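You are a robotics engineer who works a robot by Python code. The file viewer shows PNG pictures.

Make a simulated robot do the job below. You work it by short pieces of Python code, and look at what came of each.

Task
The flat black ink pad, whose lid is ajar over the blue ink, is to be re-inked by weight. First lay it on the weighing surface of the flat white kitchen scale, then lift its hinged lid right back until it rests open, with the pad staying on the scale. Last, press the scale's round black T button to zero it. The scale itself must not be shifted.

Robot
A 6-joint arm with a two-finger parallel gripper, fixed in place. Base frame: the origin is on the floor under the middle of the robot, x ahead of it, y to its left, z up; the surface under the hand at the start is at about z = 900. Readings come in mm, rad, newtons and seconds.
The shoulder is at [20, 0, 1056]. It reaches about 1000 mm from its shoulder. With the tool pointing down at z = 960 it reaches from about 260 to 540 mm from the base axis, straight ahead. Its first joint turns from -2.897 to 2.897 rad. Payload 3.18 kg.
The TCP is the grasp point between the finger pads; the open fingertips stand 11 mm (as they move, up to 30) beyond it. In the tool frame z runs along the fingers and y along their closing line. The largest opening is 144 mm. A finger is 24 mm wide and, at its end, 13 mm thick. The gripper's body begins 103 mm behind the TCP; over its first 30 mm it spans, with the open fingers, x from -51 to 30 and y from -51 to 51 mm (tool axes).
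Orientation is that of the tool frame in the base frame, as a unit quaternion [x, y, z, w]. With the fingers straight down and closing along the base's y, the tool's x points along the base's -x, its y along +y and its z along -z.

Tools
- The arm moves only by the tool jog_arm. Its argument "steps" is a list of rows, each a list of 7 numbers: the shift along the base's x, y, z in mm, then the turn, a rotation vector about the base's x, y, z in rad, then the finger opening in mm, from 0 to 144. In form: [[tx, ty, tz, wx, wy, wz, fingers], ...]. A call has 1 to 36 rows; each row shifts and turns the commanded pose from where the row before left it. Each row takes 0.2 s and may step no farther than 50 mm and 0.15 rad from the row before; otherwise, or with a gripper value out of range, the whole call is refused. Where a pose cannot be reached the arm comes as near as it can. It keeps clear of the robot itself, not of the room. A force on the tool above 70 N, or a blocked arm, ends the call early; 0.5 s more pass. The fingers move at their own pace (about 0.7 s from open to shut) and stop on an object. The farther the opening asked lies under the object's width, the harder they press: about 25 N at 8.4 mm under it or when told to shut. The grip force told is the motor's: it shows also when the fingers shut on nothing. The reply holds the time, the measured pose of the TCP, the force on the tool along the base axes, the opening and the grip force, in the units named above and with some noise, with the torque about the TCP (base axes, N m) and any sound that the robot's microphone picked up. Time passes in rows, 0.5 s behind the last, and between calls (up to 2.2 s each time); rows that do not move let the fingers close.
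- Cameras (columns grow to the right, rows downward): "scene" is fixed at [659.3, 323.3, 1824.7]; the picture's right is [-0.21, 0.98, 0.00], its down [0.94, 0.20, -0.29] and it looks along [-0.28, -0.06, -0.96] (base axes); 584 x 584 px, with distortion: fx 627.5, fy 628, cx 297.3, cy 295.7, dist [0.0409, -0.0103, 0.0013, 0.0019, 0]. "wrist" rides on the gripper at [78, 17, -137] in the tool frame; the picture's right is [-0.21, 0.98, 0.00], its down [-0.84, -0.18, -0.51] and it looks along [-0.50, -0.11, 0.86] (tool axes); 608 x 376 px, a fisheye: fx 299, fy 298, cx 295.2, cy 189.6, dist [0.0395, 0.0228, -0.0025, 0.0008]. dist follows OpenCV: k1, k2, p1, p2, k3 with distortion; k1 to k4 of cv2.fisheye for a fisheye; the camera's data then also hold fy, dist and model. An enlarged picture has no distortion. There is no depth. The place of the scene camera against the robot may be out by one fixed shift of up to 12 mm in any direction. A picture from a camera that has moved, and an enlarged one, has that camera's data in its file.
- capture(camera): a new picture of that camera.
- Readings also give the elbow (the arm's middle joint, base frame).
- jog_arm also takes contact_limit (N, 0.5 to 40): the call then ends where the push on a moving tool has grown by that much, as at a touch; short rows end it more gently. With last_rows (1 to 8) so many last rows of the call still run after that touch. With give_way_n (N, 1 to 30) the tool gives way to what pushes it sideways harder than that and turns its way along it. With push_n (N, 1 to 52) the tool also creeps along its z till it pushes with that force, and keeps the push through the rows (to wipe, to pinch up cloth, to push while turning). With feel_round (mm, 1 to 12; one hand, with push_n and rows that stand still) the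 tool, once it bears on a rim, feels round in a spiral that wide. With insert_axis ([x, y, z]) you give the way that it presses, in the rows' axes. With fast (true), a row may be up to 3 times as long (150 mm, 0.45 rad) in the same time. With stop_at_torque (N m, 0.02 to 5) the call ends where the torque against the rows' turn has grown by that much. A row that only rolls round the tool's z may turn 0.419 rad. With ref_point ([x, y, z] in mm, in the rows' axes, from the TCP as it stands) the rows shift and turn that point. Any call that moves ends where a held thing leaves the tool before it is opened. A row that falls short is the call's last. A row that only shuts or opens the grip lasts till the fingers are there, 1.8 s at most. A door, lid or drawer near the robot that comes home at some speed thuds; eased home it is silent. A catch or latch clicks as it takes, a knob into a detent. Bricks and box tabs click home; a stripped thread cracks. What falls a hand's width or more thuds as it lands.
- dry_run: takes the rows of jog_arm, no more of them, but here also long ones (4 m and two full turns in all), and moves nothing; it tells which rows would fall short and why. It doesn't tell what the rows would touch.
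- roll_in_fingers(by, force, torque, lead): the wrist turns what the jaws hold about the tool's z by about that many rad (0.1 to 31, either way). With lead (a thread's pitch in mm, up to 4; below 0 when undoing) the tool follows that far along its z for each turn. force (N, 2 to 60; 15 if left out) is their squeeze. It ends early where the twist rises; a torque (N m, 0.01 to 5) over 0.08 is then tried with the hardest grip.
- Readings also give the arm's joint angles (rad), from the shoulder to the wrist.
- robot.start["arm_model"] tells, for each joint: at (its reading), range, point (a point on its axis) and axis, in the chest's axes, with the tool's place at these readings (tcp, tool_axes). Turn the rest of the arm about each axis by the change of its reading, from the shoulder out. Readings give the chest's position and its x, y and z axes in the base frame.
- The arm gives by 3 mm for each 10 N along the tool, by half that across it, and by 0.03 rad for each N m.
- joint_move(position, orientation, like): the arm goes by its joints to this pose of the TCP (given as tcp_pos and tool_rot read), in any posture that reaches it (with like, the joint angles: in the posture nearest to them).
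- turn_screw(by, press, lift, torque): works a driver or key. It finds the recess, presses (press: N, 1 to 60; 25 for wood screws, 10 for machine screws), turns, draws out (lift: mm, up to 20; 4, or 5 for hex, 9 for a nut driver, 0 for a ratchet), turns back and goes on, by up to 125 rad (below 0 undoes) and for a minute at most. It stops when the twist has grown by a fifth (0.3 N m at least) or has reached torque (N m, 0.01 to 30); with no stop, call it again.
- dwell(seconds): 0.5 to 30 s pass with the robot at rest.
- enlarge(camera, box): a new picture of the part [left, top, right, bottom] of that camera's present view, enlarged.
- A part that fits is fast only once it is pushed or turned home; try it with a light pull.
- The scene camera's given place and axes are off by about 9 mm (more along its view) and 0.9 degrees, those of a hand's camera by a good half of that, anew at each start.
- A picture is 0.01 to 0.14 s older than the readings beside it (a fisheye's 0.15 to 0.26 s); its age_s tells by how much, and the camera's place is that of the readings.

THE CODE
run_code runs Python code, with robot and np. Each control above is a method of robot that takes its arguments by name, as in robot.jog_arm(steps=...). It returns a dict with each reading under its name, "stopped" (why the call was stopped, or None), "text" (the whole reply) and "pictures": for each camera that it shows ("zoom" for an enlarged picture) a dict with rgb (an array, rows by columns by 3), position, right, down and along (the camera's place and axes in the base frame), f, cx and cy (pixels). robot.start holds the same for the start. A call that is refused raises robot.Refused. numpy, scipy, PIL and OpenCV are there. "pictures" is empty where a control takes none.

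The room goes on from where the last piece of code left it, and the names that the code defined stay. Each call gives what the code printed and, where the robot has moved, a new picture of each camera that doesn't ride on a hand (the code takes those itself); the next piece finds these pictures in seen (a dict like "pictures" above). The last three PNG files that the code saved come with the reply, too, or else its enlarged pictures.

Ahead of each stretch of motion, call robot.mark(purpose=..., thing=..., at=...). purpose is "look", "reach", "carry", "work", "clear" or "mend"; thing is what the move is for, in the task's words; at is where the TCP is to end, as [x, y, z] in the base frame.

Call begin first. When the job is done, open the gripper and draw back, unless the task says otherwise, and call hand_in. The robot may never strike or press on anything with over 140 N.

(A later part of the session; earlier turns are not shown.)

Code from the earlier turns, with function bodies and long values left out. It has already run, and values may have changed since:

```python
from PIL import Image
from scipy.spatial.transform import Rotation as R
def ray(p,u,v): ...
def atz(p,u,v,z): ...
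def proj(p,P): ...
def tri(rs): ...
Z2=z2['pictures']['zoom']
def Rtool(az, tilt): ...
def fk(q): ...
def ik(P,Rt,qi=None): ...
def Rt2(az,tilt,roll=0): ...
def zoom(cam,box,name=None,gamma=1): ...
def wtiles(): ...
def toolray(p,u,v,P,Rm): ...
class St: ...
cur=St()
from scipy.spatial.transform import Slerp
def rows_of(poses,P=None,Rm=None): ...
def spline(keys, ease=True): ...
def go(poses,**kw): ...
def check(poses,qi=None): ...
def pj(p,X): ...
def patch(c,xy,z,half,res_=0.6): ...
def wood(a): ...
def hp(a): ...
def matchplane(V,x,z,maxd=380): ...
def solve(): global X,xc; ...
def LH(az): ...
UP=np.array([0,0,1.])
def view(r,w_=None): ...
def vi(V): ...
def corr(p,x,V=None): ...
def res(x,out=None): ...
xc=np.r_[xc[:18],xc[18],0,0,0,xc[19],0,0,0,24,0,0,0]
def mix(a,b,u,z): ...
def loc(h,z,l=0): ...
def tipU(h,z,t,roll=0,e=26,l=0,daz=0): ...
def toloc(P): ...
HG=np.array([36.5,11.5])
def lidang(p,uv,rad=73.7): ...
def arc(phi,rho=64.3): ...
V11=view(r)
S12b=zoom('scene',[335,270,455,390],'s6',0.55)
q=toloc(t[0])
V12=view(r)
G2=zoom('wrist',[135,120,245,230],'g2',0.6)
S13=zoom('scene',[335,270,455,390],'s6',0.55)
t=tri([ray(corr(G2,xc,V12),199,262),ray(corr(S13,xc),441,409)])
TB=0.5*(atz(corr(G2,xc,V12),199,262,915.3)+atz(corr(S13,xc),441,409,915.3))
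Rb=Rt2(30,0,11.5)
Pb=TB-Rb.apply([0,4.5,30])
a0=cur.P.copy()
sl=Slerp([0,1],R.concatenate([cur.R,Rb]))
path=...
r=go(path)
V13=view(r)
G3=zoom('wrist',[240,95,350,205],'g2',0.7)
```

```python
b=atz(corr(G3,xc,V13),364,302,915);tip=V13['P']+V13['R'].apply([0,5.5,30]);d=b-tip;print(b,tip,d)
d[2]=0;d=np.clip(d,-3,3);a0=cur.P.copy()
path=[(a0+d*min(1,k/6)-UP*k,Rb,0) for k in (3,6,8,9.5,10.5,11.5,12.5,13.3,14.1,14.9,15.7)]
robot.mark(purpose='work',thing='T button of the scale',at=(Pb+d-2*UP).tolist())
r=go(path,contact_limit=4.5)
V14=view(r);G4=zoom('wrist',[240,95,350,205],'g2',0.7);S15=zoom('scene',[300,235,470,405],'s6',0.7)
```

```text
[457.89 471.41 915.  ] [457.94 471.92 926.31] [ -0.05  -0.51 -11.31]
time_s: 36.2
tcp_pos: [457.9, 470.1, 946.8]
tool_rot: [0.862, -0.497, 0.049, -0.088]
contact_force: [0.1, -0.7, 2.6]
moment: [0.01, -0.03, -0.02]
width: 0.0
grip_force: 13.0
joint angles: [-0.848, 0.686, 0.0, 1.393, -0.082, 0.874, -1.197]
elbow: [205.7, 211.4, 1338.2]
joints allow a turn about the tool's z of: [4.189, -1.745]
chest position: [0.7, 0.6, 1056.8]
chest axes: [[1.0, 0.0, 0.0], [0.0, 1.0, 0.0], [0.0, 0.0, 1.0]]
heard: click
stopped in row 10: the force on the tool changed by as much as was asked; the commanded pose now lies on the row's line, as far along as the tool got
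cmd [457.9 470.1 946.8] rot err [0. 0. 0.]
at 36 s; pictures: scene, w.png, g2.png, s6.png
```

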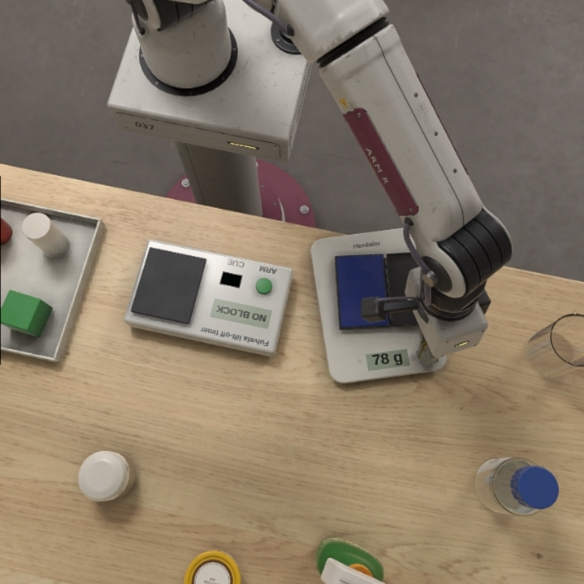

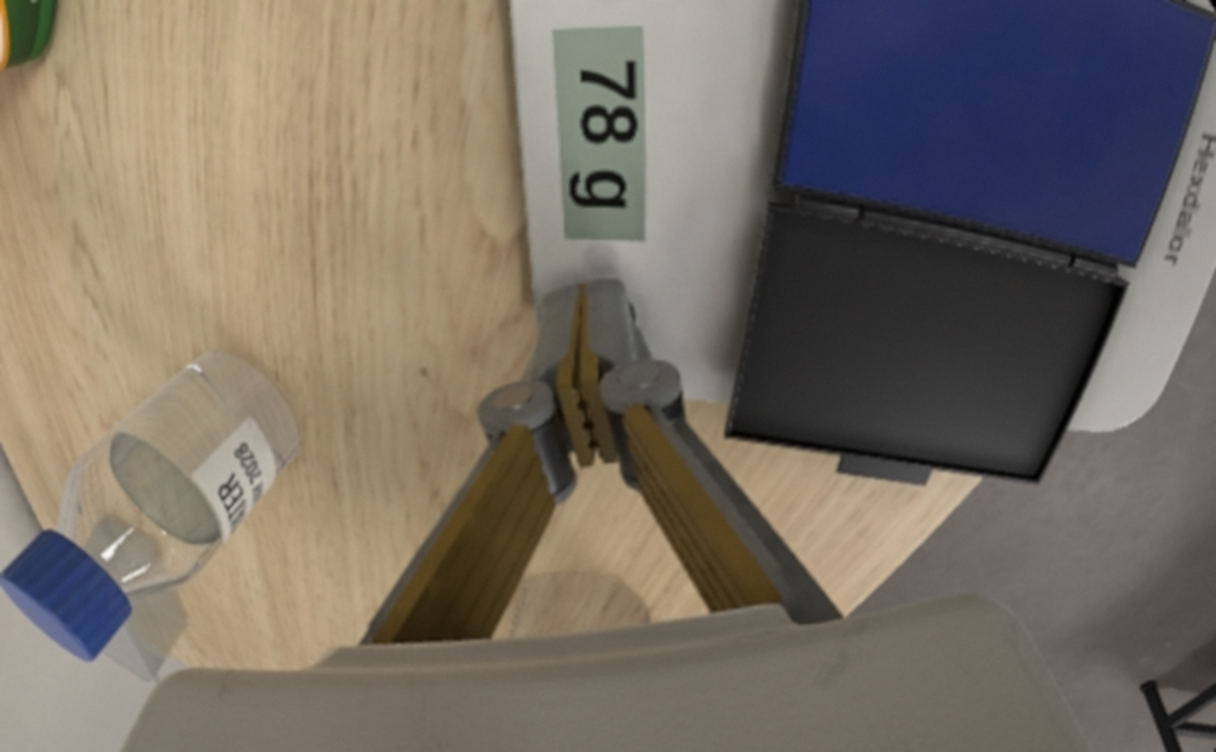

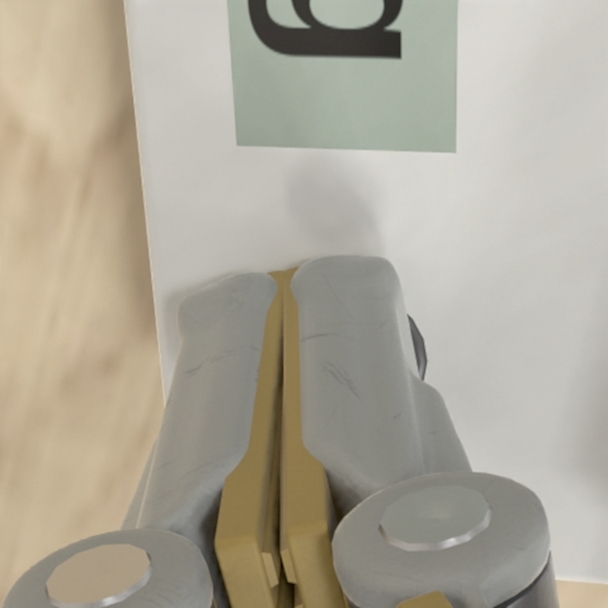

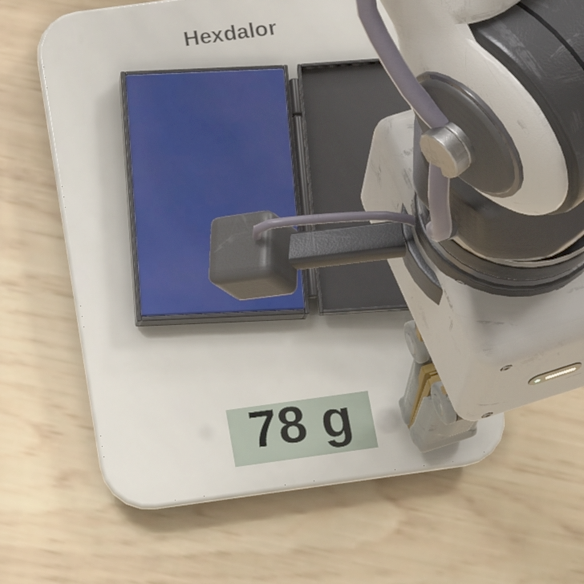

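```python
a0=cur.P.copy();Rc=cur.R;Pu=a0-Rc.apply([0,0,30])
robot.mark(purpose='clear',thing='T button of the scale',at=Pu.tolist())
r=go([(a0+4*UP,Rc,0),(a0+(Pu-a0)*0.5,Rc,0),(Pu,Rc,0)])
S16=zoom('scene',[300,235,470,405],'s6',0.7)
```

```text
time_s: 37.4
tcp_pos: [450.6, 468.1, 973.9]
tool_rot: [0.862, -0.498, 0.048, -0.088]
contact_force: [-0.3, -0.4, 0.7]
moment: [-0.02, 0.01, 0.0]
width: 0.0
grip_force: 13.5
joint angles: [-0.853, 0.641, 0.0, 1.386, -0.08, 0.925, -1.197]
elbow: [197.7, 199.4, 1349.1]
joints allow a turn about the tool's z of: [4.189, -1.745]
chest position: [0.7, 0.6, 1056.8]
chest axes: [[1.0, 0.0, 0.0], [0.0, 1.0, 0.0], [0.0, 0.0, 1.0]]
cmd [452.74 467.01 976.19] rot err [ 0.06  0.11 -0.09]
at 37 s; pictures: scene, s6.png
```

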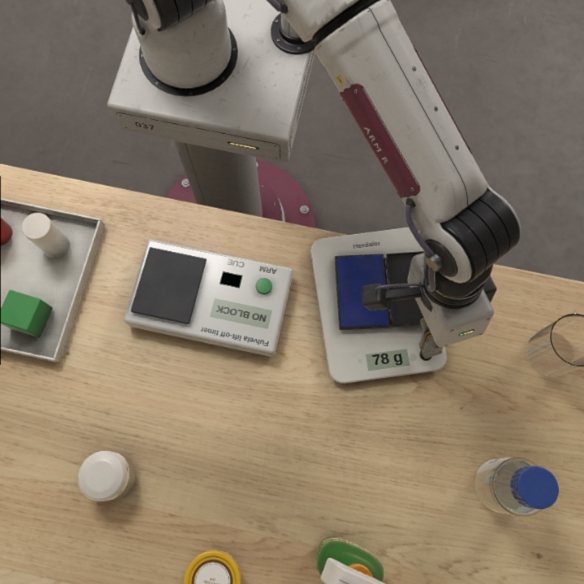

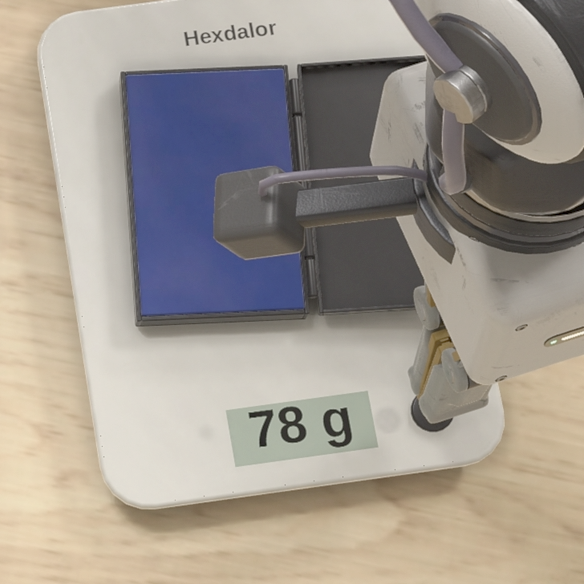

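```python
r=robot.dwell(seconds=2);print(r['text'])
S16=zoom('scene',[300,235,470,405],'s6',0.7)
```

```text
time_s: 39.4
tcp_pos: [450.8, 468.1, 974.0]
tool_rot: [0.862, -0.498, 0.048, -0.088]
contact_force: [-0.4, -0.8, 0.4]
mean force: [0.02, 0.09, 0.04]
moment: [-0.01, -0.01, 0.01]
width: 0.0
grip_force: 13.1
joint angles: [-0.853, 0.642, 0.0, 1.384, -0.08, 0.927, -1.197]
elbow: [197.7, 199.4, 1349.1]
chest position: [0.7, 0.6, 1056.8]
chest axes: [[1.0, 0.0, 0.0], [0.0, 1.0, 0.0], [0.0, 0.0, 1.0]]
at 39 s; pictures: scene, s6.png
```

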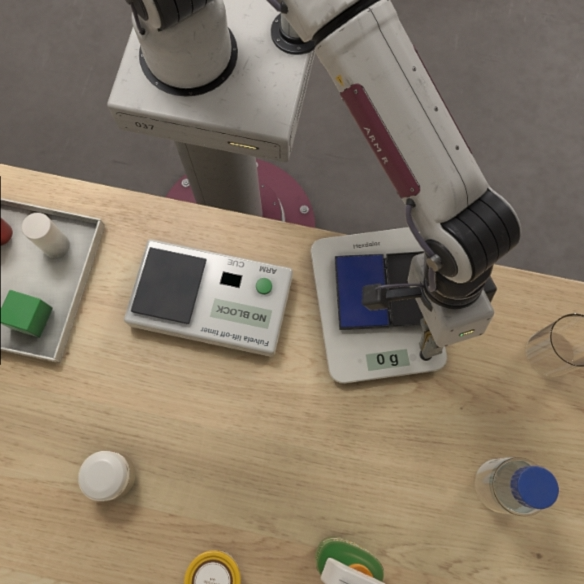

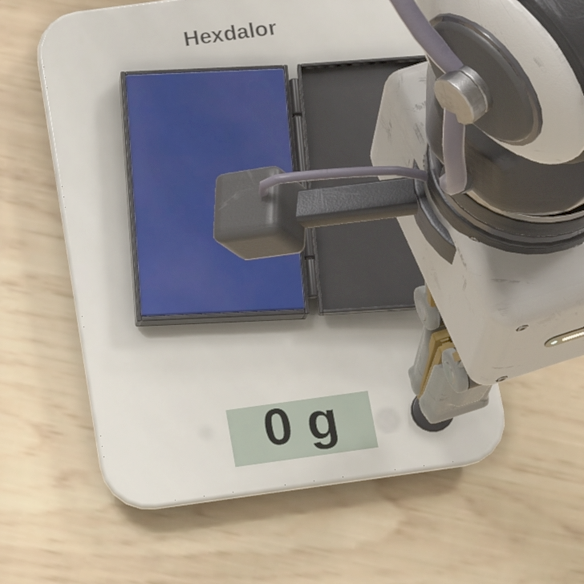

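```python
Pf=np.array([405,425,1075.]);Rf=Rt2(30,2,21)
path=spline([(7,Pf,Rf,144)])
t=robot.dry_run(steps=rows_of(path))['text'];print(t)
if 'every row' in t:
    robot.mark(purpose='clear',thing='kitchen scale',at=Pf.tolist())
    r=go(path)
    ZF=zoom('scene',[290,215,470,395],'zf')
    Image.fromarray(((ZF['rgb'].astype(float)+Z2['rgb'])/2).astype(np.uint8)).save('blend.png')
    Image.fromarray(robot.capture(camera='wrist')['pictures']['wrist']['rgb']).resize((1216,752),Image.LANCZOS).save('w.png')
```

```text
every row is in reach
time_s: 41.5
tcp_pos: [404.8, 425.4, 1074.0]
tool_rot: [0.853, -0.49, 0.076, -0.166]
contact_force: [-1.1, 0.6, -0.5]
moment: [-0.03, 0.01, 0.02]
width: 143.8
grip_force: 0.1
joint angles: [-0.88, 0.309, 0.0, 1.667, -0.127, 0.815, -1.148]
elbow: [118.8, 121.2, 1421.0]
joints allow a turn about the tool's z of: [4.014, -1.745]
chest position: [0.7, 0.6, 1056.8]
chest axes: [[1.0, 0.0, 0.0], [0.0, 1.0, 0.0], [0.0, 0.0, 1.0]]
cmd [ 405.  425. 1075.] rot err [-0.01  0.07 -0.12]
at 41 s; pictures: scene, zf.png, blend.png, w.png
```

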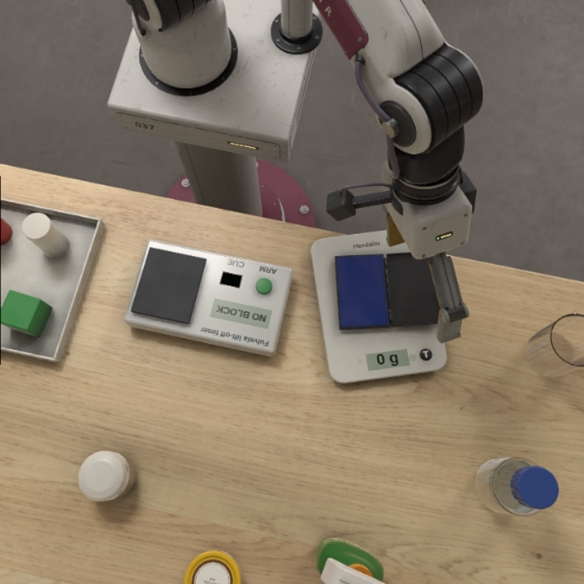

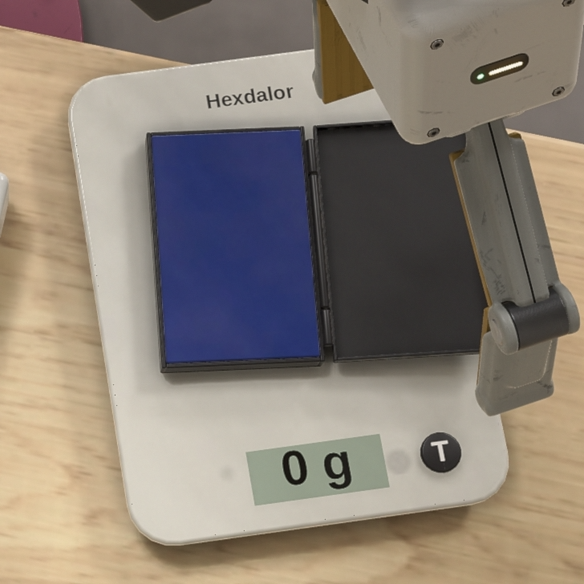

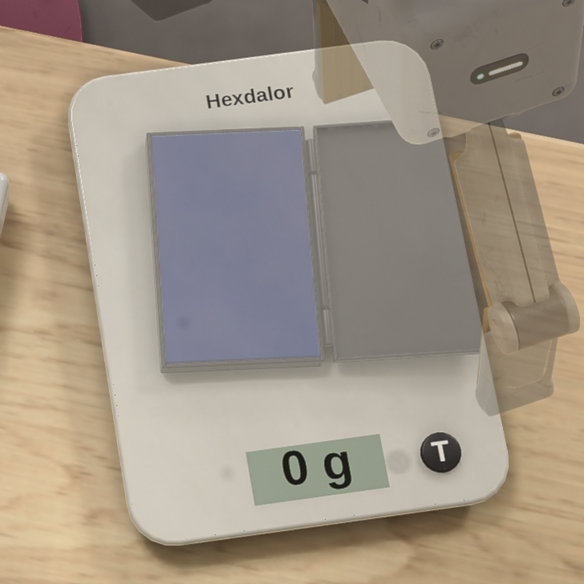

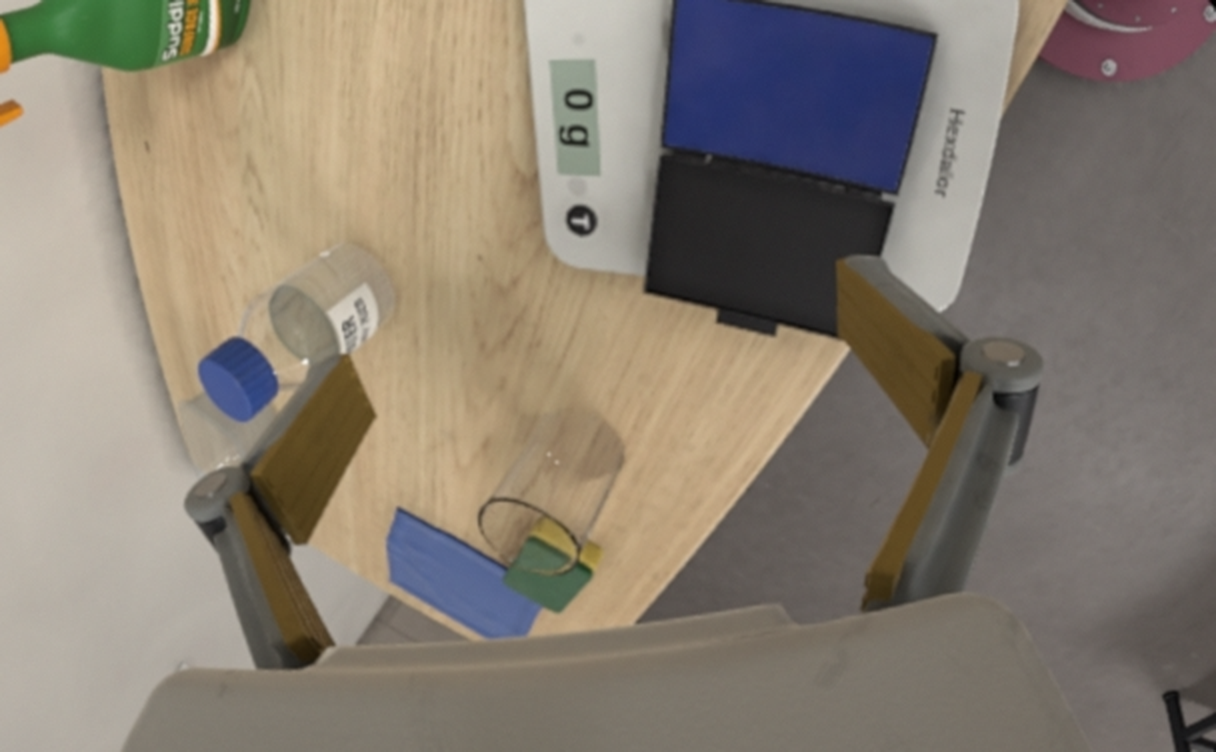

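Request:
hand_in()

```text
Handed in.
```

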